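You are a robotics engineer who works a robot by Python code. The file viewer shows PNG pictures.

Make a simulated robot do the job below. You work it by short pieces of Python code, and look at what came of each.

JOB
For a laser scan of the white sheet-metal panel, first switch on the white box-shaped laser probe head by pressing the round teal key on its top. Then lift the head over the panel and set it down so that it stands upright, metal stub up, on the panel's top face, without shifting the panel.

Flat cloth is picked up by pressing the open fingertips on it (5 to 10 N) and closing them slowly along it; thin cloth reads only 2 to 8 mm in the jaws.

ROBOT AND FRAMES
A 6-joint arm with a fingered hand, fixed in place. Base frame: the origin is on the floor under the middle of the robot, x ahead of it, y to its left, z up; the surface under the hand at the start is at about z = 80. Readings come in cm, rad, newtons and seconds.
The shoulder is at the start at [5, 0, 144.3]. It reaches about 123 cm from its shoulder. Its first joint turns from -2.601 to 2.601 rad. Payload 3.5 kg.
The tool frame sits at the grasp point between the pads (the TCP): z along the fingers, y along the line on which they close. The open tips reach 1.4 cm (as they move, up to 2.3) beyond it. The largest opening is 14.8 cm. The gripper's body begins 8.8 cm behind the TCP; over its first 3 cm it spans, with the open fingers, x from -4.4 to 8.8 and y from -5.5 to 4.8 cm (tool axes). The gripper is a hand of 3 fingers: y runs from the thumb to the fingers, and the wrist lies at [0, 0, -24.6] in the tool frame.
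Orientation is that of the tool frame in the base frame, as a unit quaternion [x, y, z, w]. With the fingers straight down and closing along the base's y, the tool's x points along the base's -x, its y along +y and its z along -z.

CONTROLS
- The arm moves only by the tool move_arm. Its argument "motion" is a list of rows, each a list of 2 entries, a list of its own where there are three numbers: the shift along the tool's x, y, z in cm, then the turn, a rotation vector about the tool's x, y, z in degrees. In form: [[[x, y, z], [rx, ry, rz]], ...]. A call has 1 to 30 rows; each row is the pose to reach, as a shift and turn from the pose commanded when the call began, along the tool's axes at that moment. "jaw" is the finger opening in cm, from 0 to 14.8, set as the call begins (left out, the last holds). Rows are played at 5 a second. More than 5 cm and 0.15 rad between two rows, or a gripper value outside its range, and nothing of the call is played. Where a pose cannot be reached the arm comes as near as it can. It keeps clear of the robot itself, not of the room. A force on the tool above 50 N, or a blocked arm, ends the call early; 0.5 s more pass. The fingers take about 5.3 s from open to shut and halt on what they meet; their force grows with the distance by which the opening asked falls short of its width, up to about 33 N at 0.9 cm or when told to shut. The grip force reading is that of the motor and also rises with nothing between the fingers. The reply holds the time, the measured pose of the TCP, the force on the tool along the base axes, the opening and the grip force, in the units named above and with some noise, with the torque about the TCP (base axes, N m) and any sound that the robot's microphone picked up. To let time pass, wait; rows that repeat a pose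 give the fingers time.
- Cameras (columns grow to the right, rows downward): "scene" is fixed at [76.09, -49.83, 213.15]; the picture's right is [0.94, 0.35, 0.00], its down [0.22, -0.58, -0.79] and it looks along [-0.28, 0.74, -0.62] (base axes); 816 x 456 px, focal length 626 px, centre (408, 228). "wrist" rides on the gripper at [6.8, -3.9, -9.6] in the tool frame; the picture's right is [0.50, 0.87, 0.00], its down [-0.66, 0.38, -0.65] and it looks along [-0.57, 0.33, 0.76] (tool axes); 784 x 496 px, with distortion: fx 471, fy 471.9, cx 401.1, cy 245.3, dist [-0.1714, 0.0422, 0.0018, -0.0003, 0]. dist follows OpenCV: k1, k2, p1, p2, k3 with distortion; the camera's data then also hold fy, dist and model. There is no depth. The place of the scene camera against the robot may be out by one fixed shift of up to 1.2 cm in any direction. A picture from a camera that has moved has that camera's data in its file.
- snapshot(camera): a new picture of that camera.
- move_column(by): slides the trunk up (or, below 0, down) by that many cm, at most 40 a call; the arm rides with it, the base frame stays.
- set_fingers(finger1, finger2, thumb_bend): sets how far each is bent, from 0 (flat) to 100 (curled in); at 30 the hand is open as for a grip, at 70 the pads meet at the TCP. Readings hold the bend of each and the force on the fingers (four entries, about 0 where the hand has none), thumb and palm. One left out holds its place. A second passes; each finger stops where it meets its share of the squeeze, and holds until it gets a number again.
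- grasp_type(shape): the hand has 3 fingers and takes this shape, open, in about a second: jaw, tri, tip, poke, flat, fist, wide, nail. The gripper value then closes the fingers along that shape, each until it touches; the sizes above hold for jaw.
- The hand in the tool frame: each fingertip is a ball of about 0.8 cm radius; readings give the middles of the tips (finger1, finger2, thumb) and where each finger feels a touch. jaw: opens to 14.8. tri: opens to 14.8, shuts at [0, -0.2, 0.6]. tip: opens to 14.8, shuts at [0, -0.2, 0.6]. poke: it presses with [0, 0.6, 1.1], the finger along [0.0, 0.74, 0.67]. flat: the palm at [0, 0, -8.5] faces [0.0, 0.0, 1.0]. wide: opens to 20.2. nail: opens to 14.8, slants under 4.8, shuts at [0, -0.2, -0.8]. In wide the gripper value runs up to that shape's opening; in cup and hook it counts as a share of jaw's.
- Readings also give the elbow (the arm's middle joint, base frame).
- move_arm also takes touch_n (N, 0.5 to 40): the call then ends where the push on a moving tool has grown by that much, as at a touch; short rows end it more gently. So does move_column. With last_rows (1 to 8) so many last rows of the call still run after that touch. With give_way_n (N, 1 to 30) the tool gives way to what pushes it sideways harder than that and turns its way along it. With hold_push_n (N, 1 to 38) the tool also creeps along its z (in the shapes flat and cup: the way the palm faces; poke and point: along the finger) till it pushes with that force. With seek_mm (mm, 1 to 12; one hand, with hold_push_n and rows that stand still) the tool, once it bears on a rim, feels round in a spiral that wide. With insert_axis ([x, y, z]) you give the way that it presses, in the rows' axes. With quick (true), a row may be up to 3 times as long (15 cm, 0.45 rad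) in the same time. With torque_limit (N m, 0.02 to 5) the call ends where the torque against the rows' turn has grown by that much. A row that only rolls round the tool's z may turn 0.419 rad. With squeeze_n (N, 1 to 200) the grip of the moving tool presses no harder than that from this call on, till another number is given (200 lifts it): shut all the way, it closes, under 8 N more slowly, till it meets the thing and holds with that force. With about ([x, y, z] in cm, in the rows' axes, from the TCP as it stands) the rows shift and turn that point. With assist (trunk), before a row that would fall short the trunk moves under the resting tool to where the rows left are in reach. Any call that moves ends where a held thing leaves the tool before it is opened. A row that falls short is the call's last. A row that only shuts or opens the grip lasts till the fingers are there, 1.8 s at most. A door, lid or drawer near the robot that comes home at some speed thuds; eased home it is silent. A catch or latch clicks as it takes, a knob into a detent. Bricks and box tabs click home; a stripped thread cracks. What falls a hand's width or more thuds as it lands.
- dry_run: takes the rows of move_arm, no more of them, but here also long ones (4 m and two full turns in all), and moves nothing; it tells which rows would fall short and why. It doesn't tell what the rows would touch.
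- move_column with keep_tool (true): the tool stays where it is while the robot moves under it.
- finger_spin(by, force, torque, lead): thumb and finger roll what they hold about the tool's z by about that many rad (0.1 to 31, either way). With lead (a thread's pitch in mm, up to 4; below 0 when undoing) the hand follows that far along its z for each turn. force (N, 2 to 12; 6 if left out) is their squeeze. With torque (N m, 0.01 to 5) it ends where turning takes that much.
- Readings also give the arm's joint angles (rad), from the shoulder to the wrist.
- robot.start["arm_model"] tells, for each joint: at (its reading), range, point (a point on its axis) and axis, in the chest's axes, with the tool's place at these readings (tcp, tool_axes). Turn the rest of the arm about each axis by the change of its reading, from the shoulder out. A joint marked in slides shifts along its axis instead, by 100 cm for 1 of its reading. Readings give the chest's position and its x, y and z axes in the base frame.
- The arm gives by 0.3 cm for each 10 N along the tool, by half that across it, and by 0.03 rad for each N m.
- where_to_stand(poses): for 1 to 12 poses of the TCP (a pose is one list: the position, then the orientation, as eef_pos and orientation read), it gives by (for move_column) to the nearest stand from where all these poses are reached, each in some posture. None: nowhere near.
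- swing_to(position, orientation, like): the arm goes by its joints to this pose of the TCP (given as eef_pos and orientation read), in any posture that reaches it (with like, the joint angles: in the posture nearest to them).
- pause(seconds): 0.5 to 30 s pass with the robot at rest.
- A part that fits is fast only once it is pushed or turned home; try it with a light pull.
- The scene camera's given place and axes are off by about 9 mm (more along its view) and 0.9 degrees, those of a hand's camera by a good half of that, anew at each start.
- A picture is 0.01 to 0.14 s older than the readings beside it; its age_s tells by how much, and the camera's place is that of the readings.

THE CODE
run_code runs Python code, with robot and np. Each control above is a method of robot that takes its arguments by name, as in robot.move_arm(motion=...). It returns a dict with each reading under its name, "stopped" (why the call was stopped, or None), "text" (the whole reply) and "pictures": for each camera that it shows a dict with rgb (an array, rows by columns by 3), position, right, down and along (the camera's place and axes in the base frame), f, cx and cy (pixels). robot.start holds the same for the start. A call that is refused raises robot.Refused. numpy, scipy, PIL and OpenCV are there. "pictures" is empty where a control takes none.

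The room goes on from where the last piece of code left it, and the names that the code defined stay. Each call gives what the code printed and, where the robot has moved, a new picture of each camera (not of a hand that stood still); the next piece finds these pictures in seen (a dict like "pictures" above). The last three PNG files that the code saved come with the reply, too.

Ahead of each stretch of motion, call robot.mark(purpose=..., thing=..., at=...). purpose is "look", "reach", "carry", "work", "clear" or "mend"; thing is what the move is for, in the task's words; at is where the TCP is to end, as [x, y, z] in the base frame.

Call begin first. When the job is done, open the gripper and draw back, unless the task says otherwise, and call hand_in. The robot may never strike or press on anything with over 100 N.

Request:
begin()

```text
The code runs in /workdir/runs/start0.
time: 0.0
eef_pos: [11.42, 50.13, 119.7]
orientation: [-0.001, 1.0, 0.0, 0.0]
contact_force: [-0.6, 0.2, 0.5]
moment: [0.0, -0.04, 0.02]
gripper_width: 14.81
grasp_force: 0.0
shape: jaw
bend: [30.0, 30.0, 30.0]
finger forces: [0.1, 0.1, 0.0, 0.0, 0.0, 0.0]
fingertips: [[7.07, 4.15, 0.52], [-7.09, 4.03, 0.56], [-0.02, -8.2, 0.62]]
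joint angles: [-1.445, 0.0, 0.031, 0.031, 0.0, -1.571, -0.126]
elbow: [10.42, 40.35, 144.24]
trunk travel left (down, up): [-95.8, 1.2]
chest position: [-0.04, 0.02, 144.23]
chest axes: [[1.0, -0.0002, 0.0001], [0.0002, 1.0, -0.0001], [-0.0001, 0.0001, 1.0]]
at 0 s; pictures: scene, wrist
```

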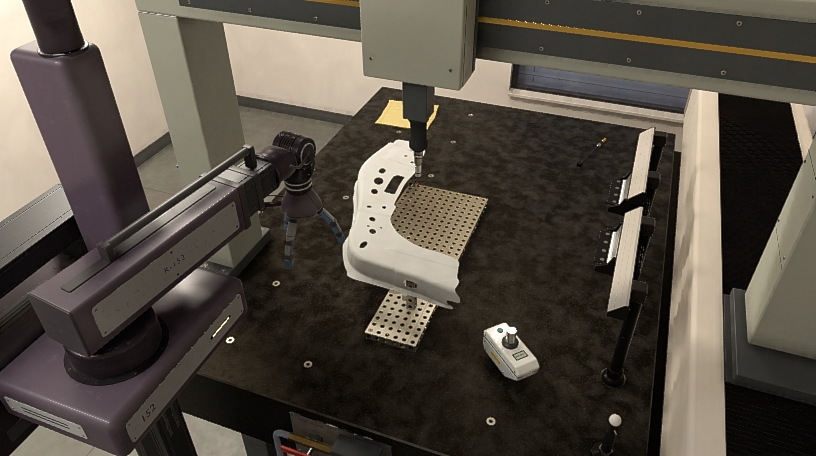

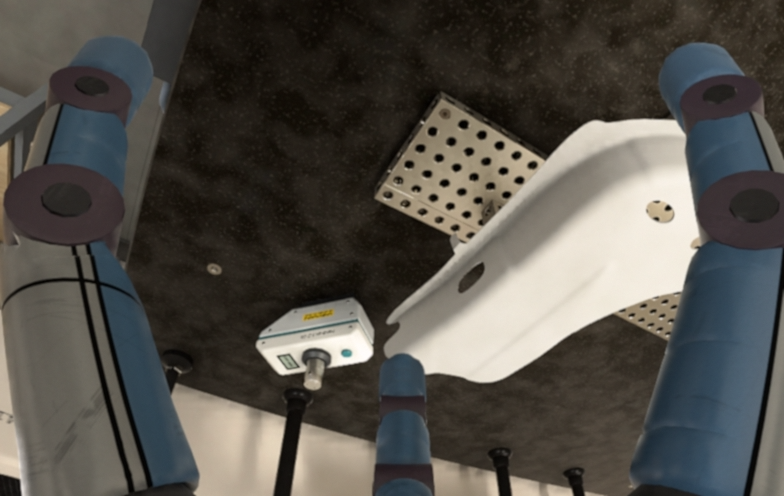

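```python
from PIL import Image
import cv2
S=robot.start
print(S.keys())
for k,v in S.items():
    if k not in('pictures','text'): print(k,v)
for c,p in S['pictures'].items():
    print(c,{k:v for k,v in p.items() if k!='rgb'})
def crop(p,box,sc,name):
    im=Image.fromarray(p['rgb']).crop(box)
    im=im.resize((int(im.width*sc),int(im.height*sc)),Image.BICUBIC); im.save(name)
P0=S['pictures']
crop(P0['scene'],(460,300,560,400),9,'a.png')
crop(P0['wrist'],(240,280,400,410),6,'b.png')
crop(P0['scene'],(320,80,520,360),4,'c.png')
```

```text
dict_keys(['stopped', 'text', 'time', 'eef_pos', 'orientation', 'contact_force', 'moment', 'gripper_width', 'grasp_force', 'shape', 'bend', 'finger forces', 'fingertips', 'joint angles', 'elbow', 'trunk travel left (down, up)', 'chest position', 'chest axes', 'pictures', 'arm_model'])
stopped None
time 0.0
eef_pos [11.42, 50.13, 119.7]
orientation [-0.001, 1.0, 0.0, 0.0]
contact_force [-0.6, 0.2, 0.5]
moment [0.0, -0.04, 0.02]
gripper_width 14.81
grasp_force 0.0
shape jaw
bend [30.0, 30.0, 30.0]
finger forces [0.1, 0.1, 0.0, 0.0, 0.0, 0.0]
fingertips [[7.07, 4.15, 0.52], [-7.09, 4.03, 0.56], [-0.02, -8.2, 0.62]]
joint angles [-1.445, 0.0, 0.031, 0.031, 0.0, -1.571, -0.126]
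elbow [10.42, 40.35, 144.24]
trunk travel left (down, up) [-95.8, 1.2]
chest position [-0.04, 0.02, 144.23]
chest axes [[1.0, -0.0002, 0.0001], [0.0002, 1.0, -0.0001], [-0.0001, 0.0001, 1.0]]
arm_model {'at': [-1.44426, 0.0, 0.03194, 0.03194, 0.0, -1.5708, -0.12619], 'range': [[-2.56563, 2.56563], [0.0, 0.0], [0.0, 0.27925], [0.0, 0.27925], [-2.86234, 2.86234], [-2.00713, 2.00713], [-3.00197, 3.00197]], 'point': [[5.01, -0.02, -10.99], [5.01, -0.02, 0.01], [9.45, 34.89, 0.01], [10.1, 40.04, 0.01], [10.1, 40.04, 0.01], [11.36, 49.96, 0.01], [11.36, 49.96, -6.49]], 'axis': [[-0.0001, 0.0001, -1.0], [0.0, 0.0, 0.0], [0.1261, 0.992, 0.0001], [0.1261, 0.992, 0.0001], [0.1261, 0.992, 0.0001], [0.992, -0.1261, 0.0], [0.0, 0.0001, -1.0]], 'slides': [False, False, True, True, False, False, False], 'tcp': [11.36, 49.96, -24.55], 'tool_axes': [[-1.0, 0.0003, 0.0], [0.0003, 1.0, 0.0001], [0.0, 0.0001, -1.0]]}
scene {'position': array([ 76.09, -49.83, 213.15]), 'right': array([0.9367, 0.3501, 0.    ]), 'down': array([ 0.2163, -0.5787, -0.7863]), 'along': array([-0.2753,  0.7366, -0.6178]), 'f': 626.4, 'cx': 408.0, 'cy': 228.0, 'age_s': 0.016}
wrist {'position': array([  4.57,  46.19, 129.39]), 'right': array([-0.4998,  0.8662, -0.0011]), 'down': array([0.6551, 0.3788, 0.6537]), 'along': array([ 0.5667,  0.326 , -0.7567]), 'f': 471.0, 'cx': 401.1, 'cy': 245.3, 'fy': 471.9, 'dist': array([-0.1714,  0.0422,  0.0018, -0.0003,  0.    ]), 'model': 'radial', 'age_s': 0.026}
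at 0 s; pictures: a.png, b.png, c.png
```

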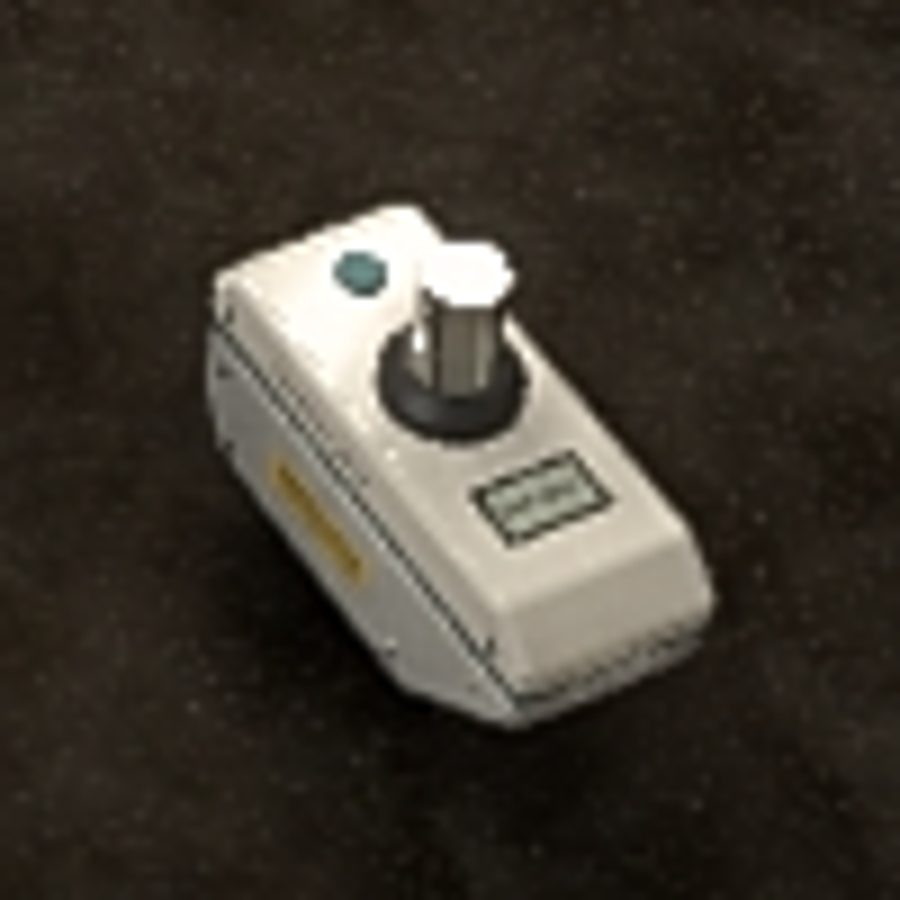

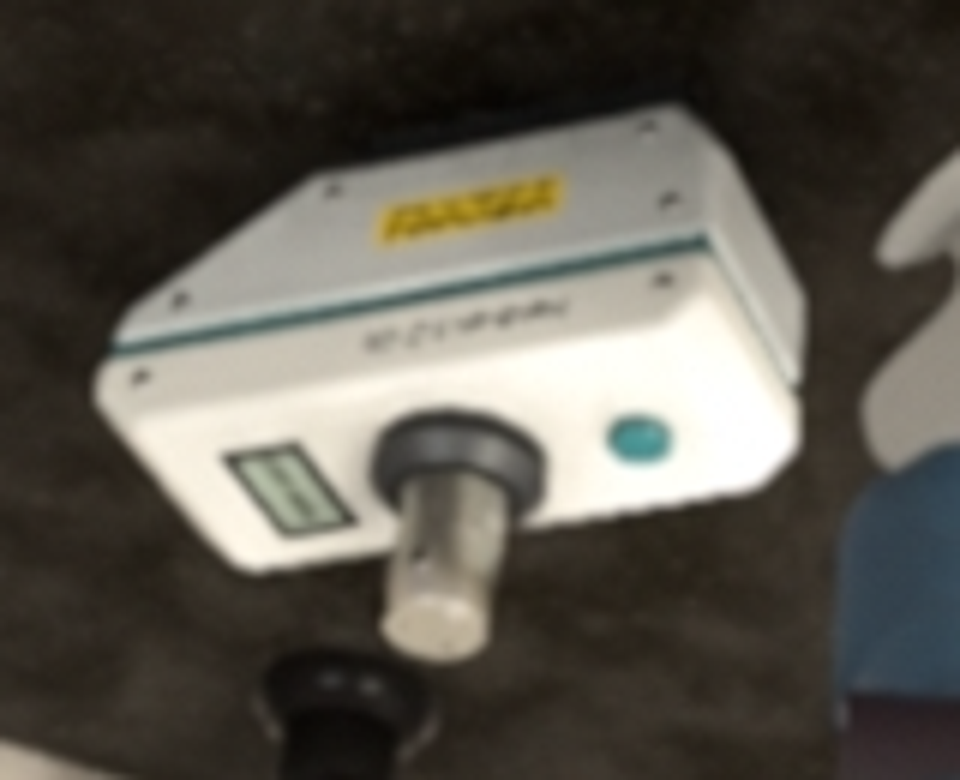

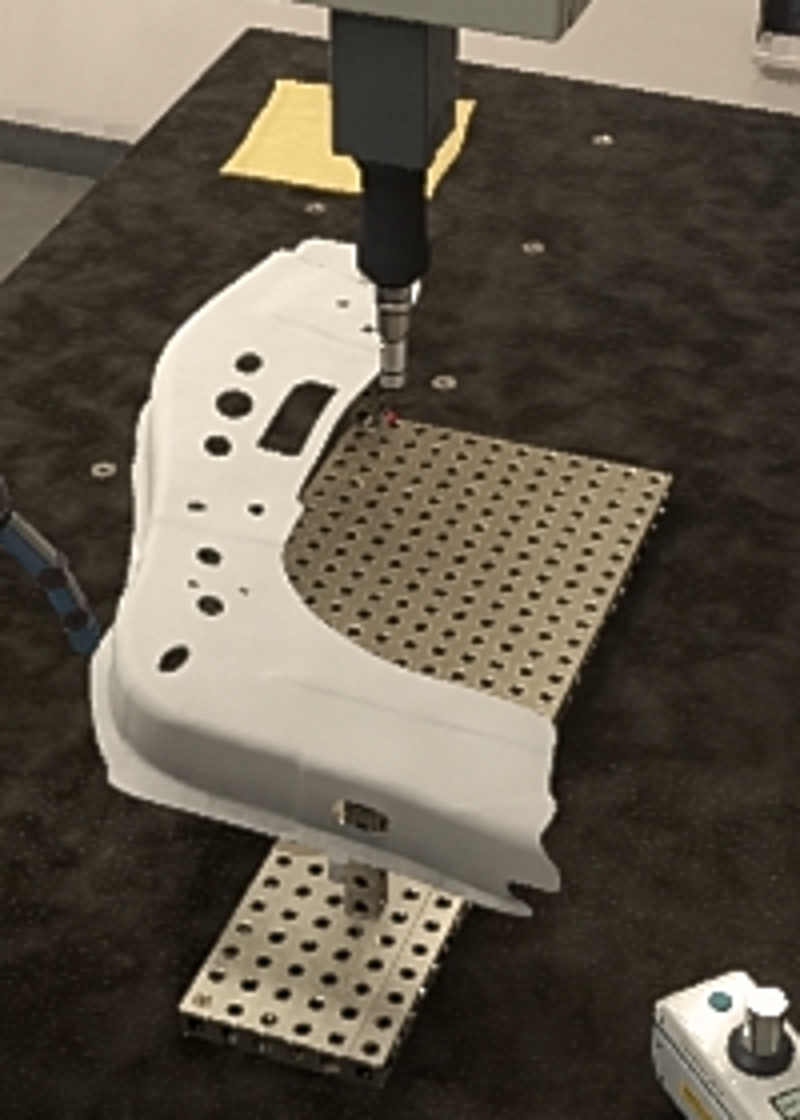

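```python
def ray(p,u,v):
    if 'dist' in p:
        K=np.array([[p['f'],0,p['cx']],[0,p['fy'],p['cy']],[0,0,1]])
        xy=cv2.undistortPointsIter(np.array([[[u,v]]],float),K,np.array(p['dist'],float),None,None,(3,100,1e-9))[0,0]
    else:
        xy=[(u-p['cx'])/p['f'],(v-p['cy'])/p['f']]
    d=np.array(p['along'])+xy[0]*np.array(p['right'])+xy[1]*np.array(p['down'])
    return np.array(p['position'],float),d/np.linalg.norm(d)
def tri(*obs):
    A=np.zeros((3,3));b=np.zeros(3);rs=[]
    for p,u,v in obs:
        o,d=ray(p,u,v);M=np.eye(3)-np.outer(d,d);A+=M;b+=M@o;rs.append((o,M))
    X=np.linalg.solve(A,b)
    return X.round(2),[round(float(np.linalg.norm(M@(X-o))),2) for o,M in rs]
def onz(p,u,v,z):
    o,d=ray(p,u,v);return (o+d*(z-o[2])/d[2]).round(2)
def proj(p,X):
    X=np.atleast_2d(np.array(X,float))-p['position']
    c=np.stack([X@p['right'],X@p['down'],X@p['along']],1)
    if 'dist' in p:
        K=np.array([[p['f'],0,p['cx']],[0,p['fy'],p['cy']],[0,0,1]])
        return cv2.projectPoints(c,np.zeros(3),np.zeros(3),K,np.array(p['dist'],float))[0][:,0]
    return c[:,:2]/c[:,2:]*p['f']+[p['cx'],p['cy']]
s=P0['scene'];w=P0['wrist']
def sa(x,y): return (s,460+x/9-.5,300+y/9-.5)
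def wb(x,y): return (w,240+x/6-.5,280+y/6-.5)
def sc(x,y): return (s,320+x/4-.5,80+y/4-.5)
print('key',tri(sa(360,272),wb(640,441)))
print('stubtop',tri(sa(468,272),wb(436,628)))
print('lcd',tri(sa(541,498),wb(290,490)))
print('label',tri(sa(316,520),wb(470,210)))
print('insert',tri((s,490.5,421),(w,214,269)))
print('panel hole side',tri(sc(362,816),(w,471,276)))
print('panel hole top',tri(sc(174,658),(w,660,211)))
print('plate corner',tri(sc(180,1008),(w,442,93)))
print('plate corner2',tri(sc(383,1065),(w,376,198)))
print('tip',tri(sc(532,912),(w,387,322)))
crop(w,(360,80,720,400),3,'a.png')
crop(s,(0,0,816,456),2,'b.png')
```

```text
key (array([58.63, 67.74, 87.07]), [0.18, 0.18])
stubtop (array([62.19, 64.41, 91.73]), [0.11, 0.11])
lcd (array([65.61, 61.05, 86.91]), [0.08, 0.08])
label (array([59.05, 62.59, 81.54]), [0.1, 0.1])
insert (array([62.6 , 45.62, 77.28]), [0.03, 0.03])
panel hole side (array([31.8 , 70.51, 92.87]), [0.18, 0.18])
panel hole top (array([13.87, 79.1 , 95.62]), [0.39, 0.39])
plate corner (array([20.95, 61.14, 78.15]), [0.35, 0.35])
plate corner2 (array([36.88, 60.96, 78.97]), [0.05, 0.05])
tip (array([45.22, 67.48, 90.93]), [0.1, 0.1])
at 0 s; pictures: a.png, b.png
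```

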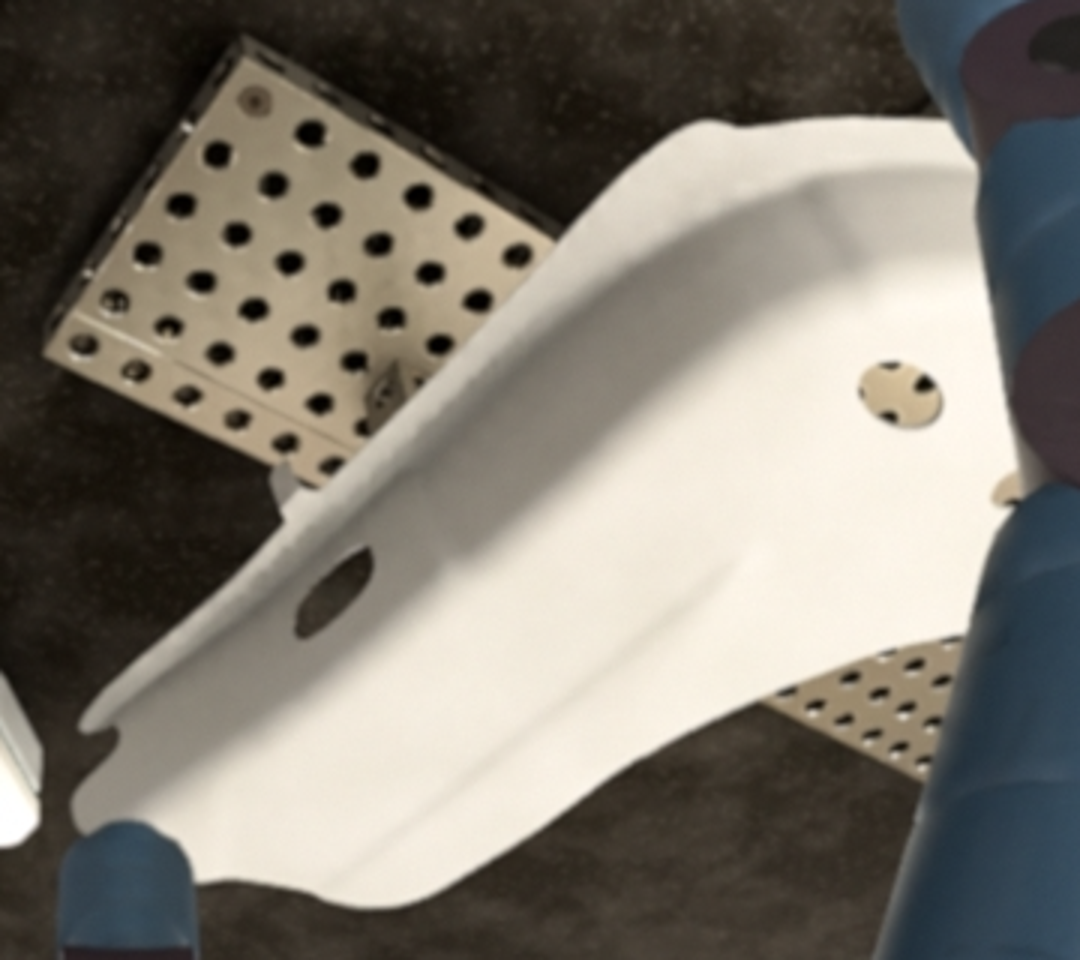

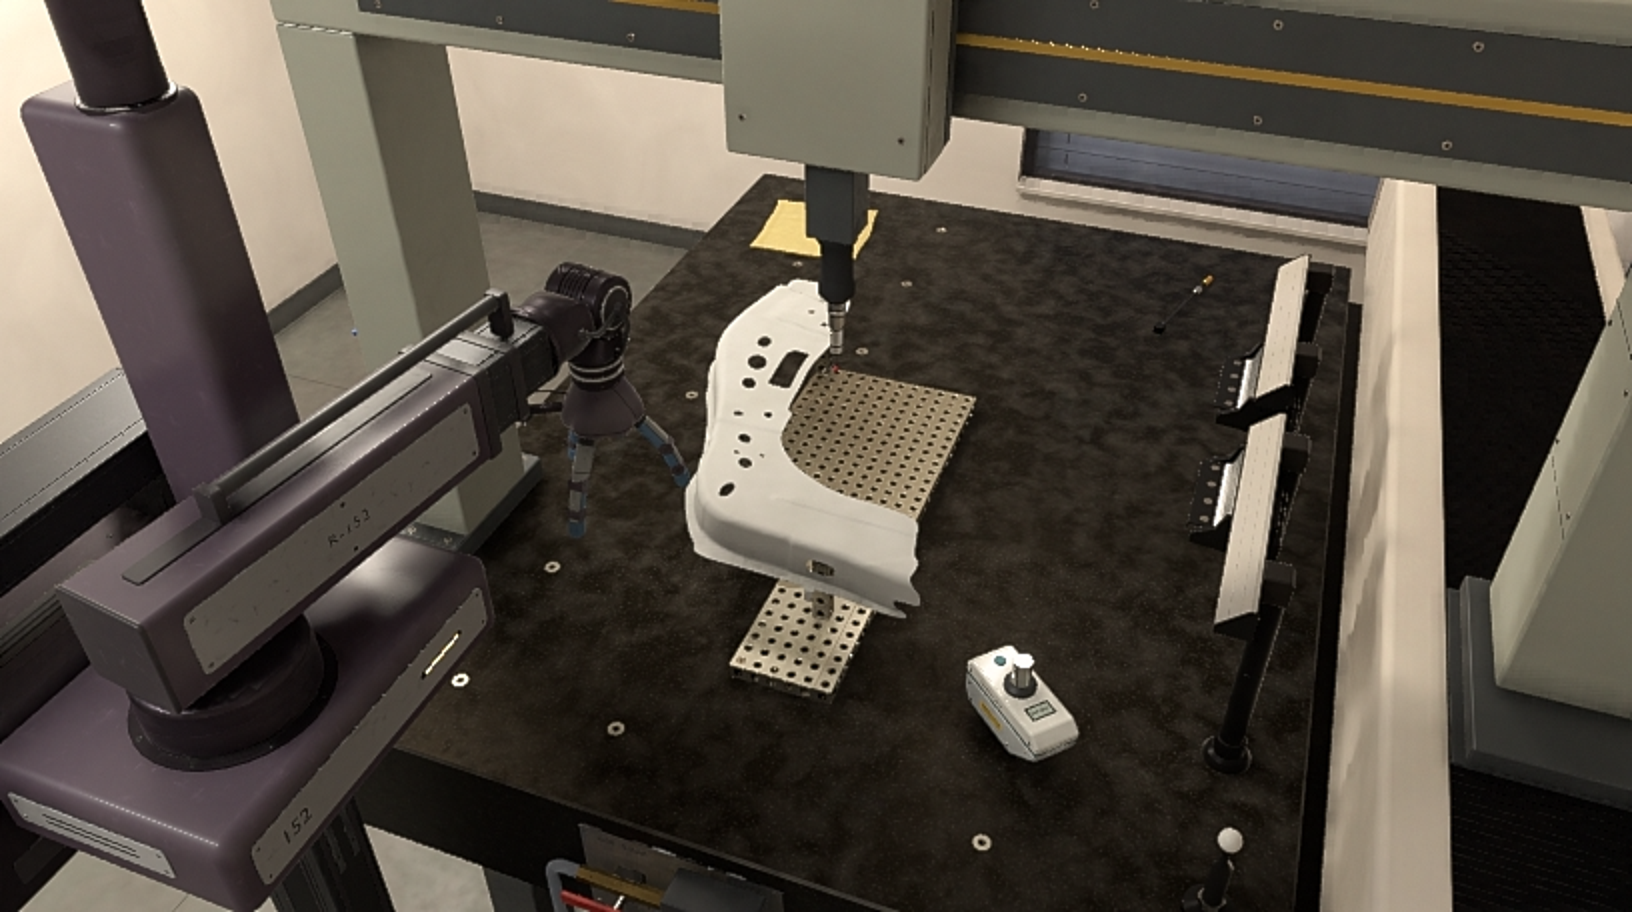

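```python
def topview(p,z,x0,x1,y0,y1,ppc,name=None,grid=5):
    xs=np.arange(x0,x1,1/ppc);ys=np.arange(y1,y0,-1/ppc)
    X,Y=np.meshgrid(xs,ys)
    uv=proj(p,np.stack([X.ravel(),Y.ravel(),np.full(X.size,z)],1)).astype(np.float32)
    im=cv2.remap(p['rgb'],uv[:,0].reshape(X.shape),uv[:,1].reshape(X.shape),cv2.INTER_CUBIC)
    im=np.ascontiguousarray(im)
    if grid:
        ov=im.copy()
        for x in range(int(np.ceil(x0/grid)*grid),int(x1),grid):
            cv2.line(ov,(int((x-x0)*ppc),0),(int((x-x0)*ppc),im.shape[0]),(0,255,255),1)
        for y in range(int(np.ceil(y0/grid)*grid),int(y1),grid):
            cv2.line(ov,(0,int((y1-y)*ppc)),(im.shape[1],int((y1-y)*ppc)),(0,255,255),1)
        im=cv2.addWeighted(im,.75,ov,.25,0)
        for x in range(int(np.ceil(x0/grid)*grid),int(x1),grid): cv2.putText(im,str(x),(int((x-x0)*ppc)+2,12),0,.4,(255,80,80),1)
        for y in range(int(np.ceil(y0/grid)*grid),int(y1),grid): cv2.putText(im,str(y),(2,int((y1-y)*ppc)-2),0,.4,(255,80,80),1)
    if name: Image.fromarray(im).save(name)
    return im
def avg(cam,n=8):
    ps=[robot.snapshot(camera=cam)['pictures'][cam] for i in range(n)]
    p=dict(ps[-1]);p['rgb']=np.mean([q['rgb'].astype(float) for q in ps],0).round().astype(np.uint8)
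    for k in('position','right','down','along'): p[k]=np.mean([q[k] for q in ps],0)
    return p
s0=avg('scene');w0=avg('wrist')
topview(s0,96,-10,55,55,145,11,'a.png')
topview(s0,78.5,-30,110,20,160,7,'b.png',10)
a=topview(s0,87,50,75,52,77,24);b=topview(w0,87,50,75,52,77,24)
Image.fromarray(np.hstack([a,b])).save('c.png')
for z in(100,110,120,130,140): print(z,onz(s,417.5,185,z))
print(robot.dry_run(motion=[[[-50,14,0],[0,0,0]],[[-50,14,30],[0,0,0]]])['text'])
```

```text
100 [ 20.71 107.03 100.  ]
110 [ 25.61  93.17 110.  ]
120 [ 30.5  79.3 120. ]
130 [ 35.4   65.44 130.  ]
140 [ 40.29  51.58 140.  ]
would fall short: row 2 (row 2: the arm can't take that pose from this posture; short by 30.0 cm and 0.0 rad; the last pose is in reach with the trunk moved by -30.0 cm; with assist the robot looks for a place from which the rows are in reach)
fingertips at the last pose, as now bent (base frame): [[54.3, 68.1, 89.1], [68.5, 68.1, 89.1], [61.4, 55.8, 89.1]]
at 0 s; pictures: scene, wrist, a.png, b.png, c.png
```

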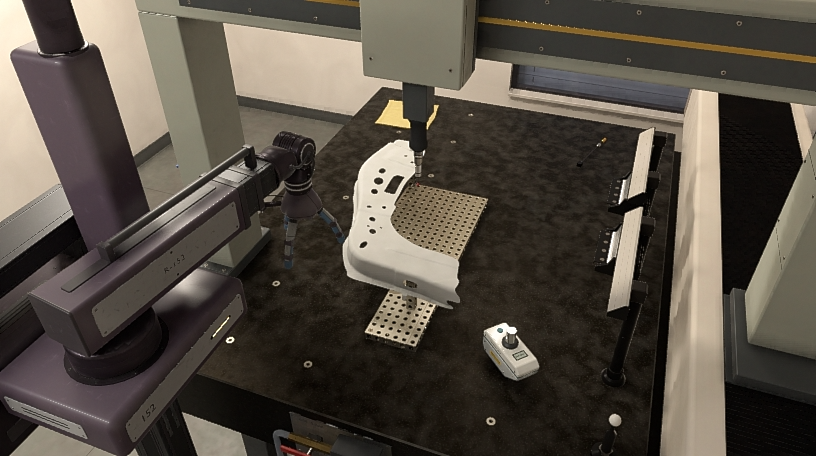

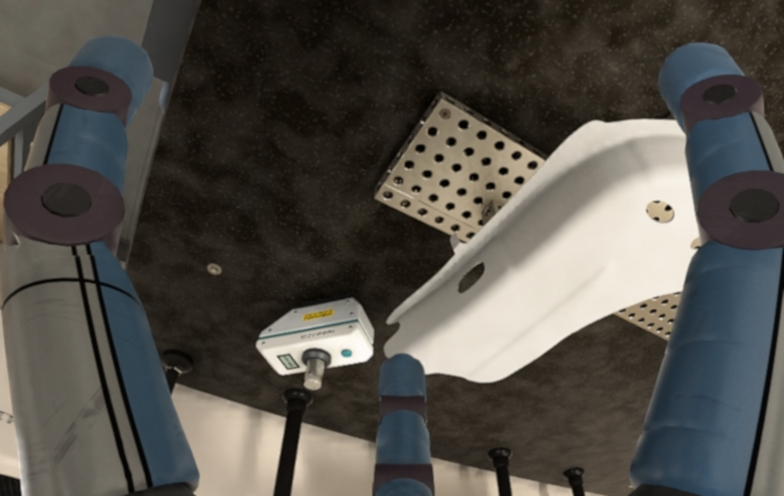

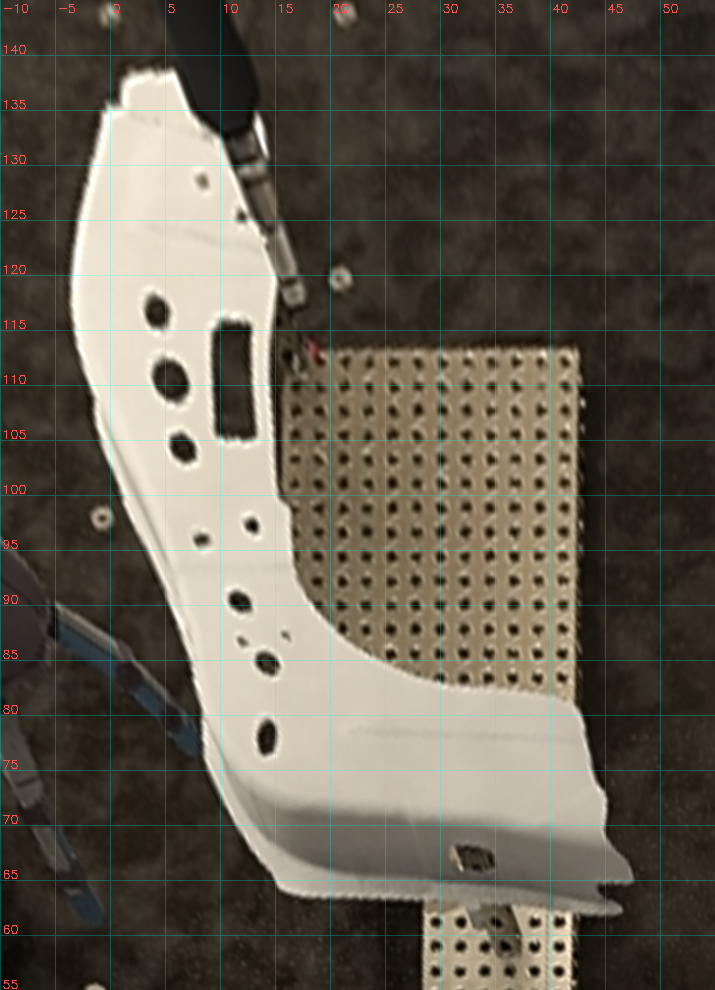

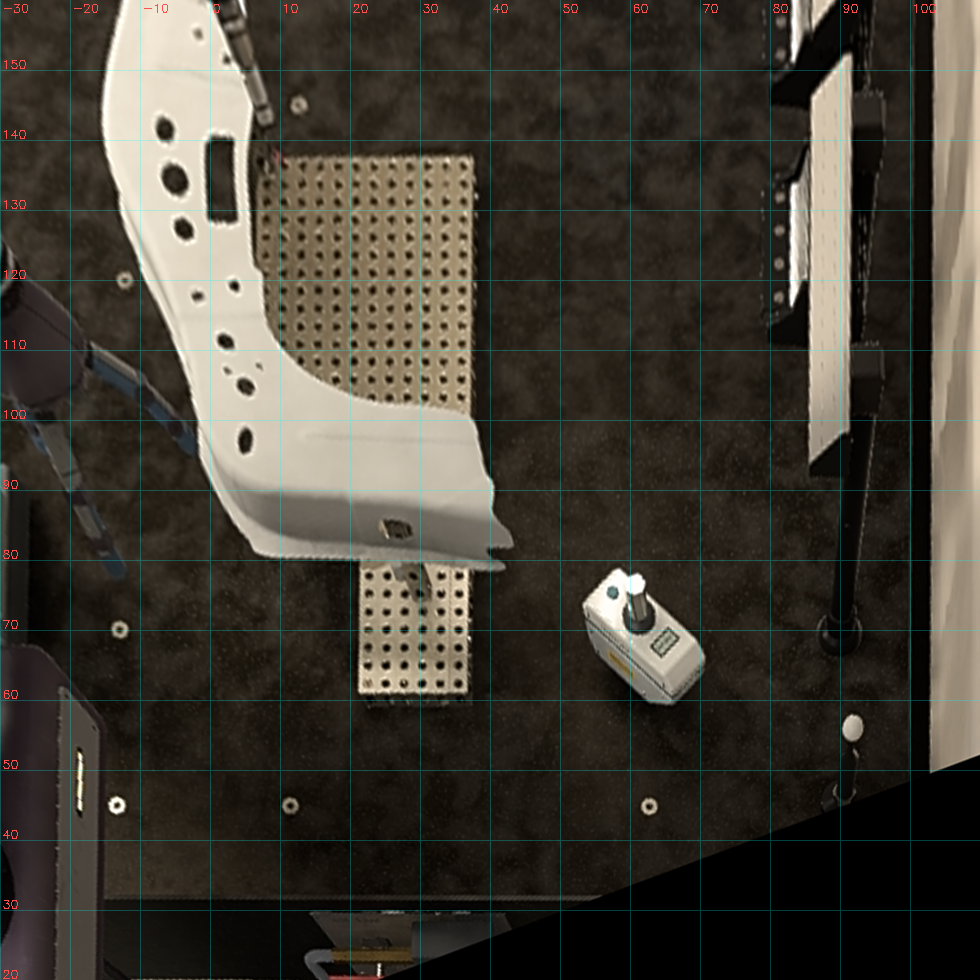

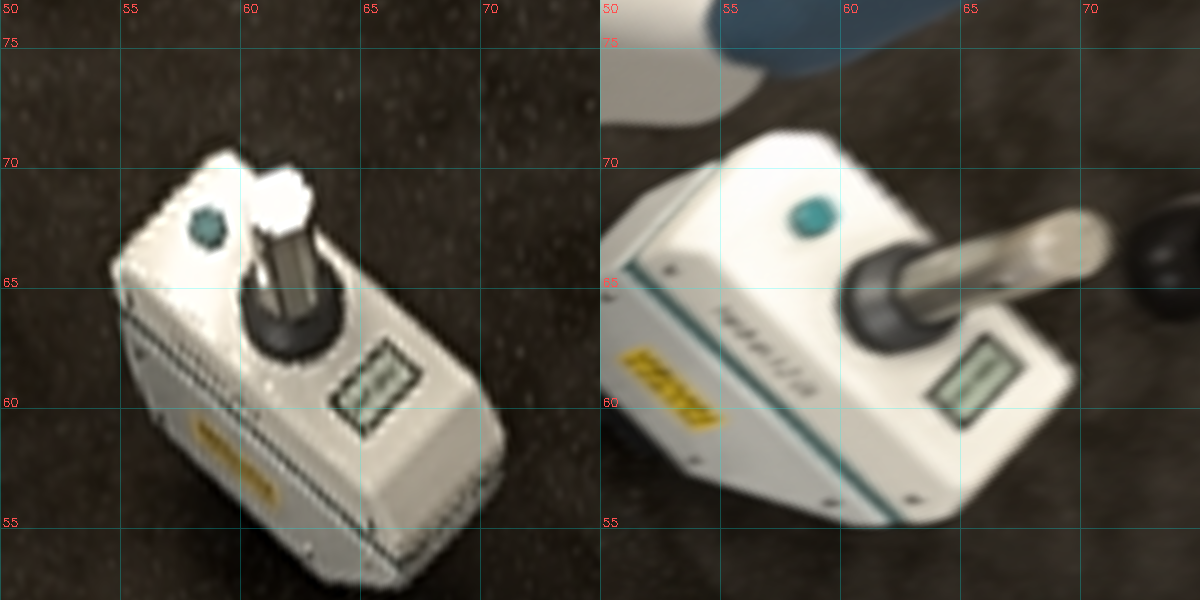

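```python
def cropg(p,box,sc,name,gam=1.0,step=10):
    a=(255*(p['rgb']/255.)**gam).astype(np.uint8)
    im=Image.fromarray(a).crop(box)
    im=np.array(im.resize((int(im.width*sc),int(im.height*sc)),Image.BICUBIC))
    for u in range(int(np.ceil(box[0]/step)*step),box[2],step):
        x=int((u+.5-box[0])*sc);cv2.line(im,(x,0),(x,8),(255,0,0),1);cv2.putText(im,str(u),(x-10,20),0,.35,(255,0,0),1)
    for v in range(int(np.ceil(box[1]/step)*step),box[3],step):
        y=int((v+.5-box[1])*sc);cv2.line(im,(0,y),(8,y),(255,0,0),1);cv2.putText(im,str(v),(10,y+4),0,.35,(255,0,0),1)
    Image.fromarray(im).save(name)
cropg(s0,(120,0,300,300),4,'a.png',.7)
cropg(s0,(330,0,530,200),5,'b.png',.7)
cropg(s0,(640,0,816,456),3,'c.png',.7)
```

```text
at 0 s; pictures: a.png, b.png, c.png
```

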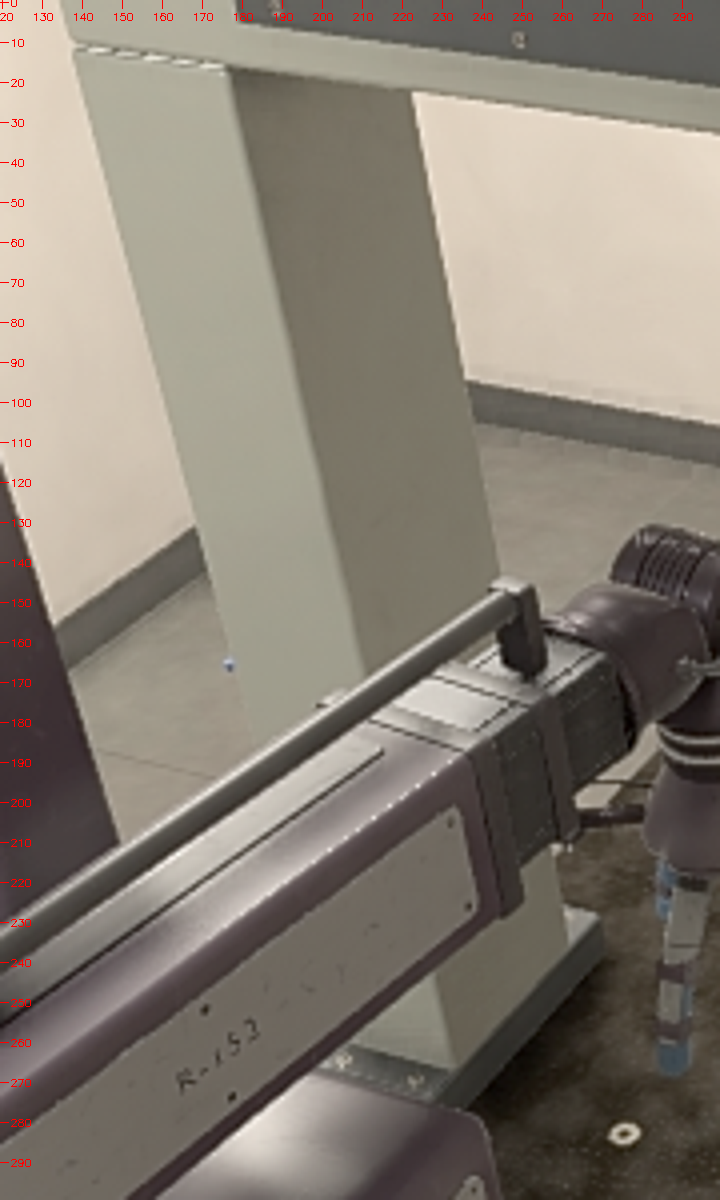

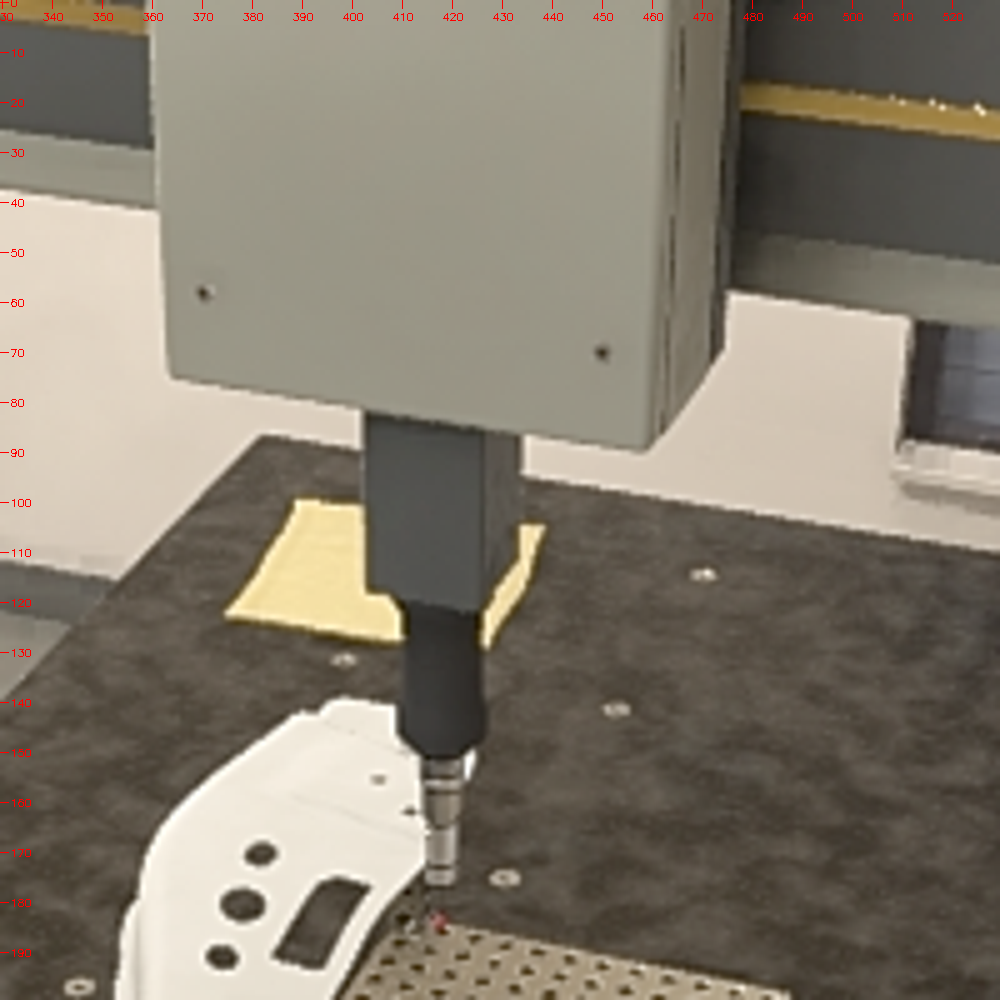

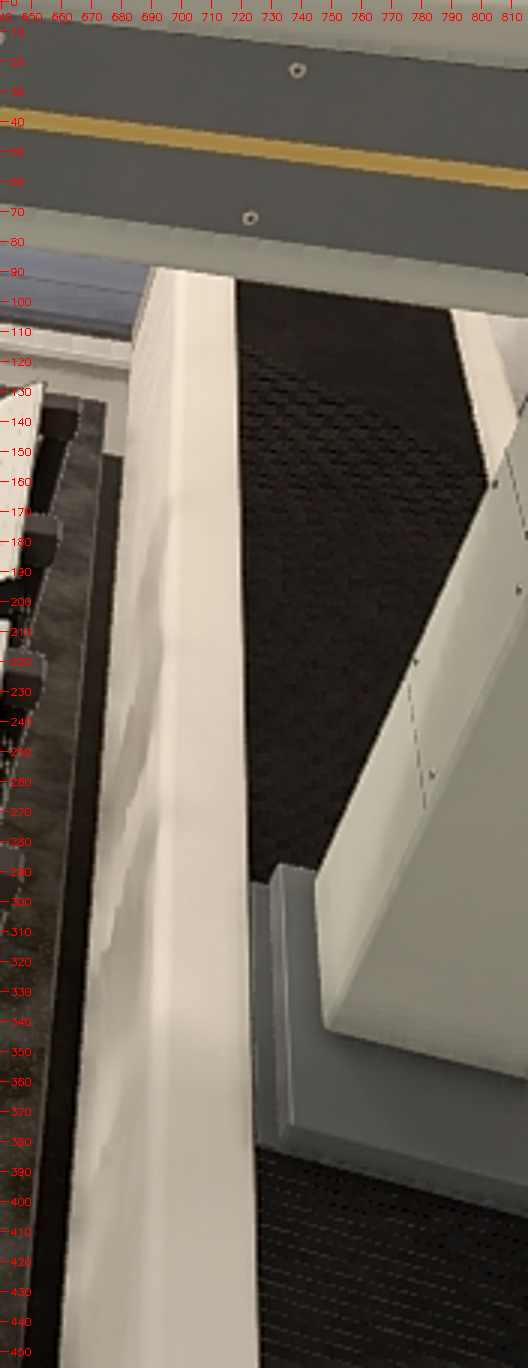

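```python
def onp(p,u,v,ax,val):
    o,d=ray(p,u,v);return (o+d*(val-o[ax])/d[ax]).round(2)
for zt in(77,80):
    f=onz(s,270,239,zt);print('foot back bottom',f)
    ft=onp(s,269,229,0,f[0]);print('foot top',ft)
    c=onz(s,234,267,ft[2]);print('col front',c, 'back',onz(s,262,236,ft[2]))
    t=onp(s,177,17,1,c[1]);print('col top',t, onp(s,177,17,0,c[0]))
    b=onp(s,475,58,1,c[1]);print('beam at carriage',b)
    cb=onp(s,474,70,1,c[1]);print('carr back bottom',cb)
    cf=onp(s,459,90,0,cb[0]);print('carr front right',cf,onz(s,459,90,cb[2]))
    cl=onp(s,364,75,1,cf[1]);print('carr front left',cl)
    xm=(cf[0]+cl[0])/2
    print('tip',onp(s,417.5,184,0,xm),'quill bottom',onp(s,418,117,0,xm))
# check scene cam vs known fingertips
from scipy.spatial.transform import Rotation as Rot
R0=Rot.from_quat(S['orientation'])
tips=np.array(S['eef_pos'])+R0.apply(S['fingertips']);print(tips,proj(s,tips),proj(w,tips))
cropg(s0,(260,180,360,280),9,'a.png',.7)
```

```text
foot back bottom [-26.92  90.14  77.  ]
foot top [-26.92  90.55  81.07]
col front [-27.32  69.68  81.07] back [-27.17  86.41  81.07]
col top [-27.21  69.68 160.58] [-27.32  69.81 160.53]
beam at carriage [ 46.08  69.68 161.24]
carr back bottom [ 46.04  69.68 158.63]
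carr front right [ 46.04  58.9  158.99] [ 45.84  59.63 158.63]
carr front left [ 25.9  58.9 158.9]
tip [ 35.97  63.81 131.46] quill bottom [ 35.97  63.64 148.88]
foot back bottom [-24.65  87.05  80.  ]
foot top [-24.65  87.46  83.98]
col front [-25.04  67.05  83.98] back [-24.9   83.41  83.98]
col top [-24.94  67.05 161.74] [-25.04  67.17 161.69]
beam at carriage [ 46.74  67.05 162.39]
carr back bottom [ 46.7   67.05 159.83]
carr front right [ 46.7   56.51 160.18] [ 46.5   57.22 159.83]
carr front left [ 27.    56.51 160.1 ]
tip [ 36.85  61.31 133.25] quill bottom [ 36.85  61.15 150.29]
[[  4.34171415  54.26585171 119.18      ]
 [ 18.50192583  54.17417193 119.14      ]
 [ 11.45639994  41.9300564  119.08      ]] [[283.26388117 220.41424857]
 [335.05499661 233.31164279]
 [283.95537538 258.05595127]] [[698.78264565  88.09398641]
 [400.17110509 384.33217552]
 [105.28427468  85.94900473]]
at 0 s; pictures: a.png
```

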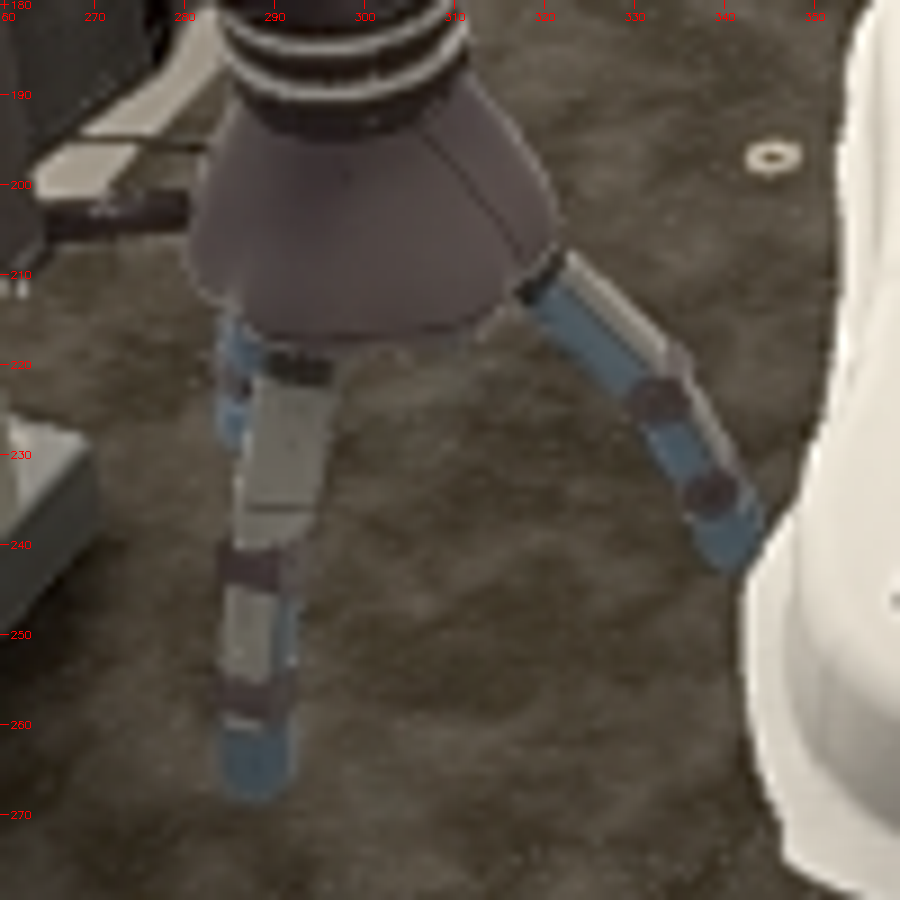

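```python
for dz in(.5,1,3,6): print(dz,robot.dry_run(motion=[[[0,0,dz],[0,0,0]]])['text'][:230])
def Ryaw(a): # tool y at base angle a (deg), fingers down
    return Rot.from_euler('z',a-90,degrees=True)*Rot.from_quat([0,1,0,0])
cmd={'p':np.array([11.34,49.98,119.68]),'R':Ryaw(90)}
def rows_for(poses):
    Ri=cmd['R'].inv()
    return [[Ri.apply(np.array(p)-cmd['p']).round(3).tolist(),(Ri*R).as_rotvec(degrees=True).round(3).tolist()] for p,R in poses]
def pol(r,th,z): return np.array([5+r*np.cos(np.radians(th)),r*np.sin(np.radians(th)),z])
def brief(r):
    print({k:r[k] for k in r if k in('stopped','time','eef_pos','orientation','contact_force','moment','gripper_width','grasp_force','bend','finger forces','fingertips','joint angles')})
def go(poses,**kw):
    r=robot.move_arm(motion=rows_for(poses),**kw)
    if r['stopped'] is None: cmd['p']=np.array(poses[-1][0],float);cmd['R']=poses[-1][1]
    else: cmd['p']=np.array(r['eef_pos']);cmd['R']=Rot.from_quat(r['orientation'])
    print(r['text']);return r
ease=lambda t:(1-np.cos(np.pi*t))/2
path=[(pol(50.4,82.8+(58-82.8)*ease(t),119.68),Ryaw(90-4*ease(t))) for t in np.linspace(0,1,9)[1:]]
print(rows_for(path));print(robot.dry_run(motion=rows_for(path))['text'])
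def wcam(p,R):
    q=dict(w);q['position']=p+R.apply([6.8,-3.9,-9.6]);q['right']=R.apply([.5,.866,0]);q['down']=R.apply([-.655,.378,-.654]);q['along']=R.apply([-.567,.327,.757]);return q
for p,R in path: print(p.round(1),proj(wcam(p,R),[[14,79,96],[22,78,96],[42,80,96],[62,64,87]]).round().tolist())
```

```text
0.5 would fall short: row 1 (row 1: the arm can't take that pose from this posture; short by 0.5 cm and 0.0 rad; no clear posture reaches the last pose from here; with assist the robot looks for a place from which the rows are in reac
1 would fall short: row 1 (row 1: the arm can't take that pose from this posture; short by 1.0 cm and 0.0 rad; no clear posture reaches the last pose from here; with assist the robot looks for a place from which the rows are in reac
3 would fall short: row 1 (row 1: the arm can't take that pose from this posture; short by 2.9 cm and 0.0 rad; no clear posture reaches the last pose from here; with assist the robot looks for a place from which the rows are in reac
6 would fall short: row 1 (row 1: the arm can't take that pose from this posture; short by 5.9 cm and 0.0 rad; no clear posture reaches the last pose from here; with assist the robot looks for a place from which the rows are in reac
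[[[-0.8, -0.088, 0.0], [0.0, 0.0, 0.152]], [[-3.132, -0.478, 0.0], [0.0, 0.0, 0.586]], [[-6.581, -1.264, 0.0], [0.0, 0.0, 1.235]], [[-10.567, -2.5, 0.0], [0.0, 0.0, 2.0]], [[-14.437, -4.062, 0.0], [0.0, 0.0, 2.765]], [[-17.607, -5.632, 0.0], [0.0, 0.0, 3.414]], [[-19.66, -6.804, 0.0], [0.0, 0.0, 3.848]], [[-20.368, -7.238, 0.0], [0.0, 0.0, 4.0]]]
every row is in reach
fingertips at the last pose, as now bent (base frame): [[24.9, 47.3, 119.1], [39.1, 46.3, 119.1], [31.1, 34.6, 119.1]]
[ 12.1  49.9 119.7] [[665.0, 206.0], [598.0, 258.0], [492.0, 368.0], [317.0, 354.0]]
[ 14.5  49.5 119.7] [[688.0, 188.0], [620.0, 242.0], [509.0, 358.0], [329.0, 347.0]]
[ 17.9  48.7 119.7] [[725.0, 161.0], [654.0, 219.0], [536.0, 344.0], [347.0, 336.0]]
[ 21.9  47.5 119.7] [[770.0, 129.0], [696.0, 191.0], [571.0, 326.0], [371.0, 324.0]]
[ 25.8  45.9 119.7] [[819.0, 98.0], [741.0, 164.0], [609.0, 308.0], [397.0, 311.0]]
[ 28.9  44.3 119.7] [[866.0, 71.0], [781.0, 141.0], [642.0, 292.0], [422.0, 300.0]]
[ 31.   43.2 119.7] [[902.0, 51.0], [808.0, 126.0], [665.0, 282.0], [439.0, 293.0]]
[ 31.7  42.7 119.7] [[917.0, 44.0], [818.0, 121.0], [674.0, 279.0], [446.0, 291.0]]
at 0 s; pictures: scene, wrist
```

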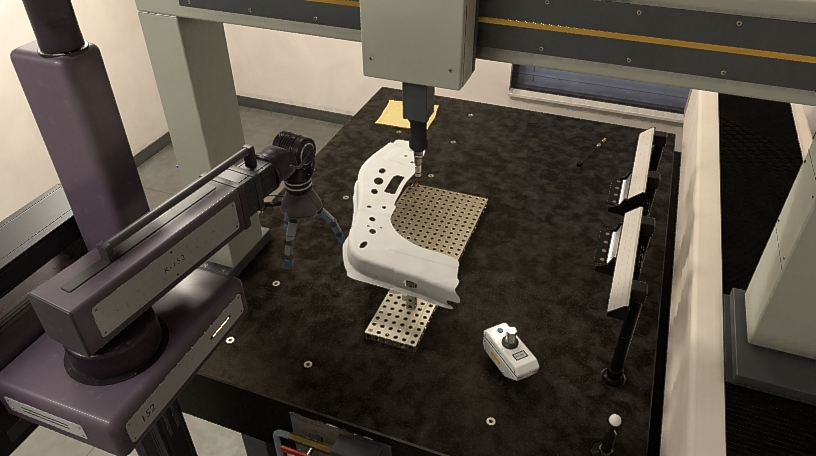

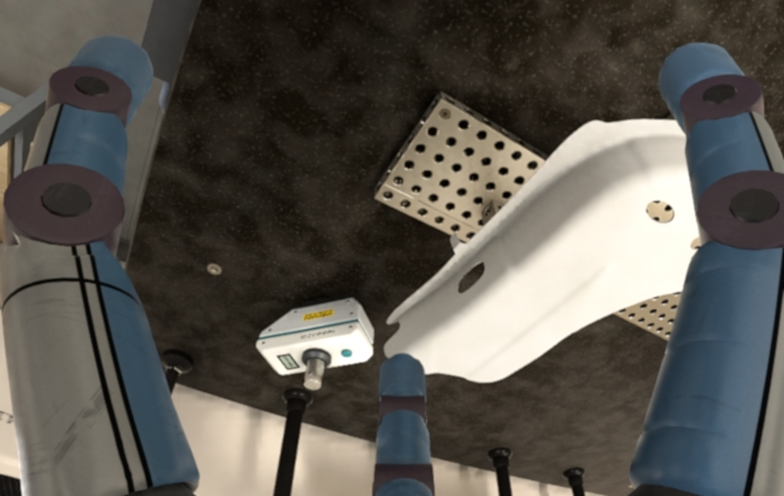

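```python
robot.mark(purpose='reach',thing='teal key of the laser probe head',at=[61,63,90])
path=[(pol(50.4,82.8+(69-82.8)*ease(t),119.68),Ryaw(90)) for t in np.linspace(0,1,6)[1:]]
r=go(path)
s1=avg('scene');w1=avg('wrist')
```

```text
time: 1.6
eef_pos: [23.27, 47.21, 119.62]
orientation: [-0.001, 1.0, 0.0, 0.0]
contact_force: [0.0, -0.3, 0.8]
moment: [0.02, 0.0, -0.03]
gripper_width: 14.81
grasp_force: 0.0
shape: jaw
bend: [30.0, 30.0, 30.0]
finger forces: [0.1, 0.0, 0.0, 0.1, 0.0, 0.0]
fingertips: [[7.07, 4.15, 0.52], [-7.09, 4.03, 0.56], [-0.02, -8.2, 0.62]]
joint angles: [-1.203, 0.0, 0.033, 0.033, 0.0, -1.571, -0.368]
elbow: [19.59, 38.07, 144.42]
joints allow a turn about the tool's z of: [3.316, -2.618]
trunk travel left (down, up): [-95.8, 1.2]
chest position: [-0.04, 0.02, 144.23]
chest axes: [[1.0, 0.0, 0.0001], [0.0, 1.0, -0.0001], [-0.0001, 0.0001, 1.0]]
at 2 s; pictures: scene, wrist
```

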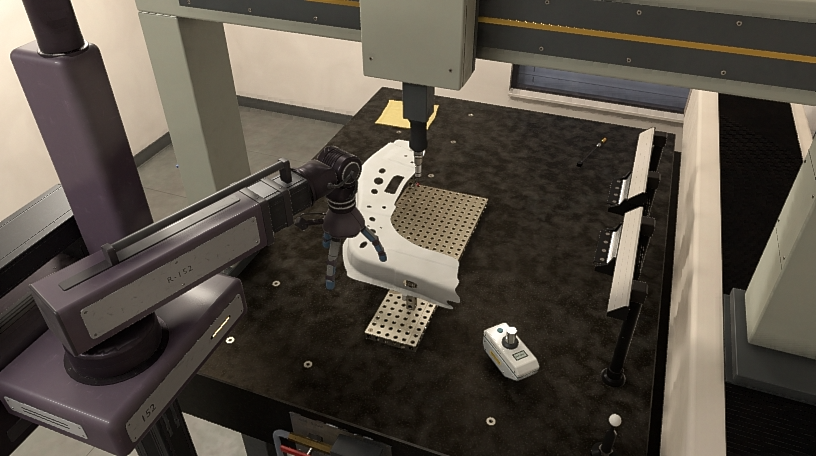

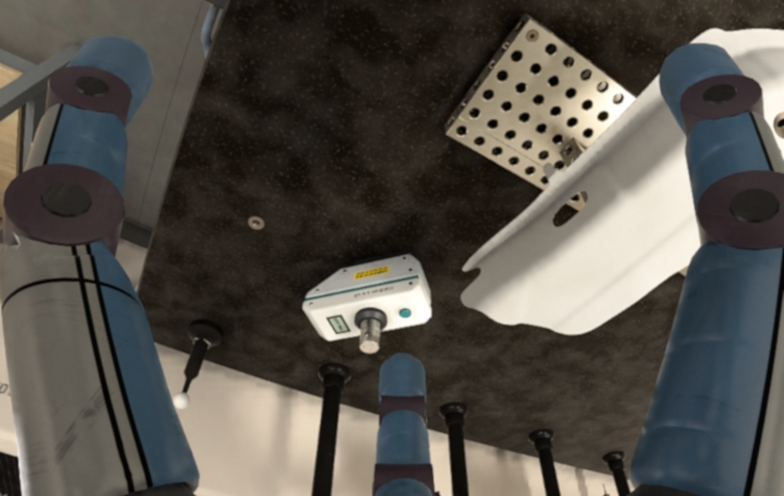

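```python
cropg(w1,(290,240,450,370),6,'a.png')
cropg(w1,(430,0,700,350),3,'b.png')
cropg(s1,(300,210,470,360),6,'c.png',.8)
```

```text
at 2 s; pictures: a.png, b.png, c.png
```

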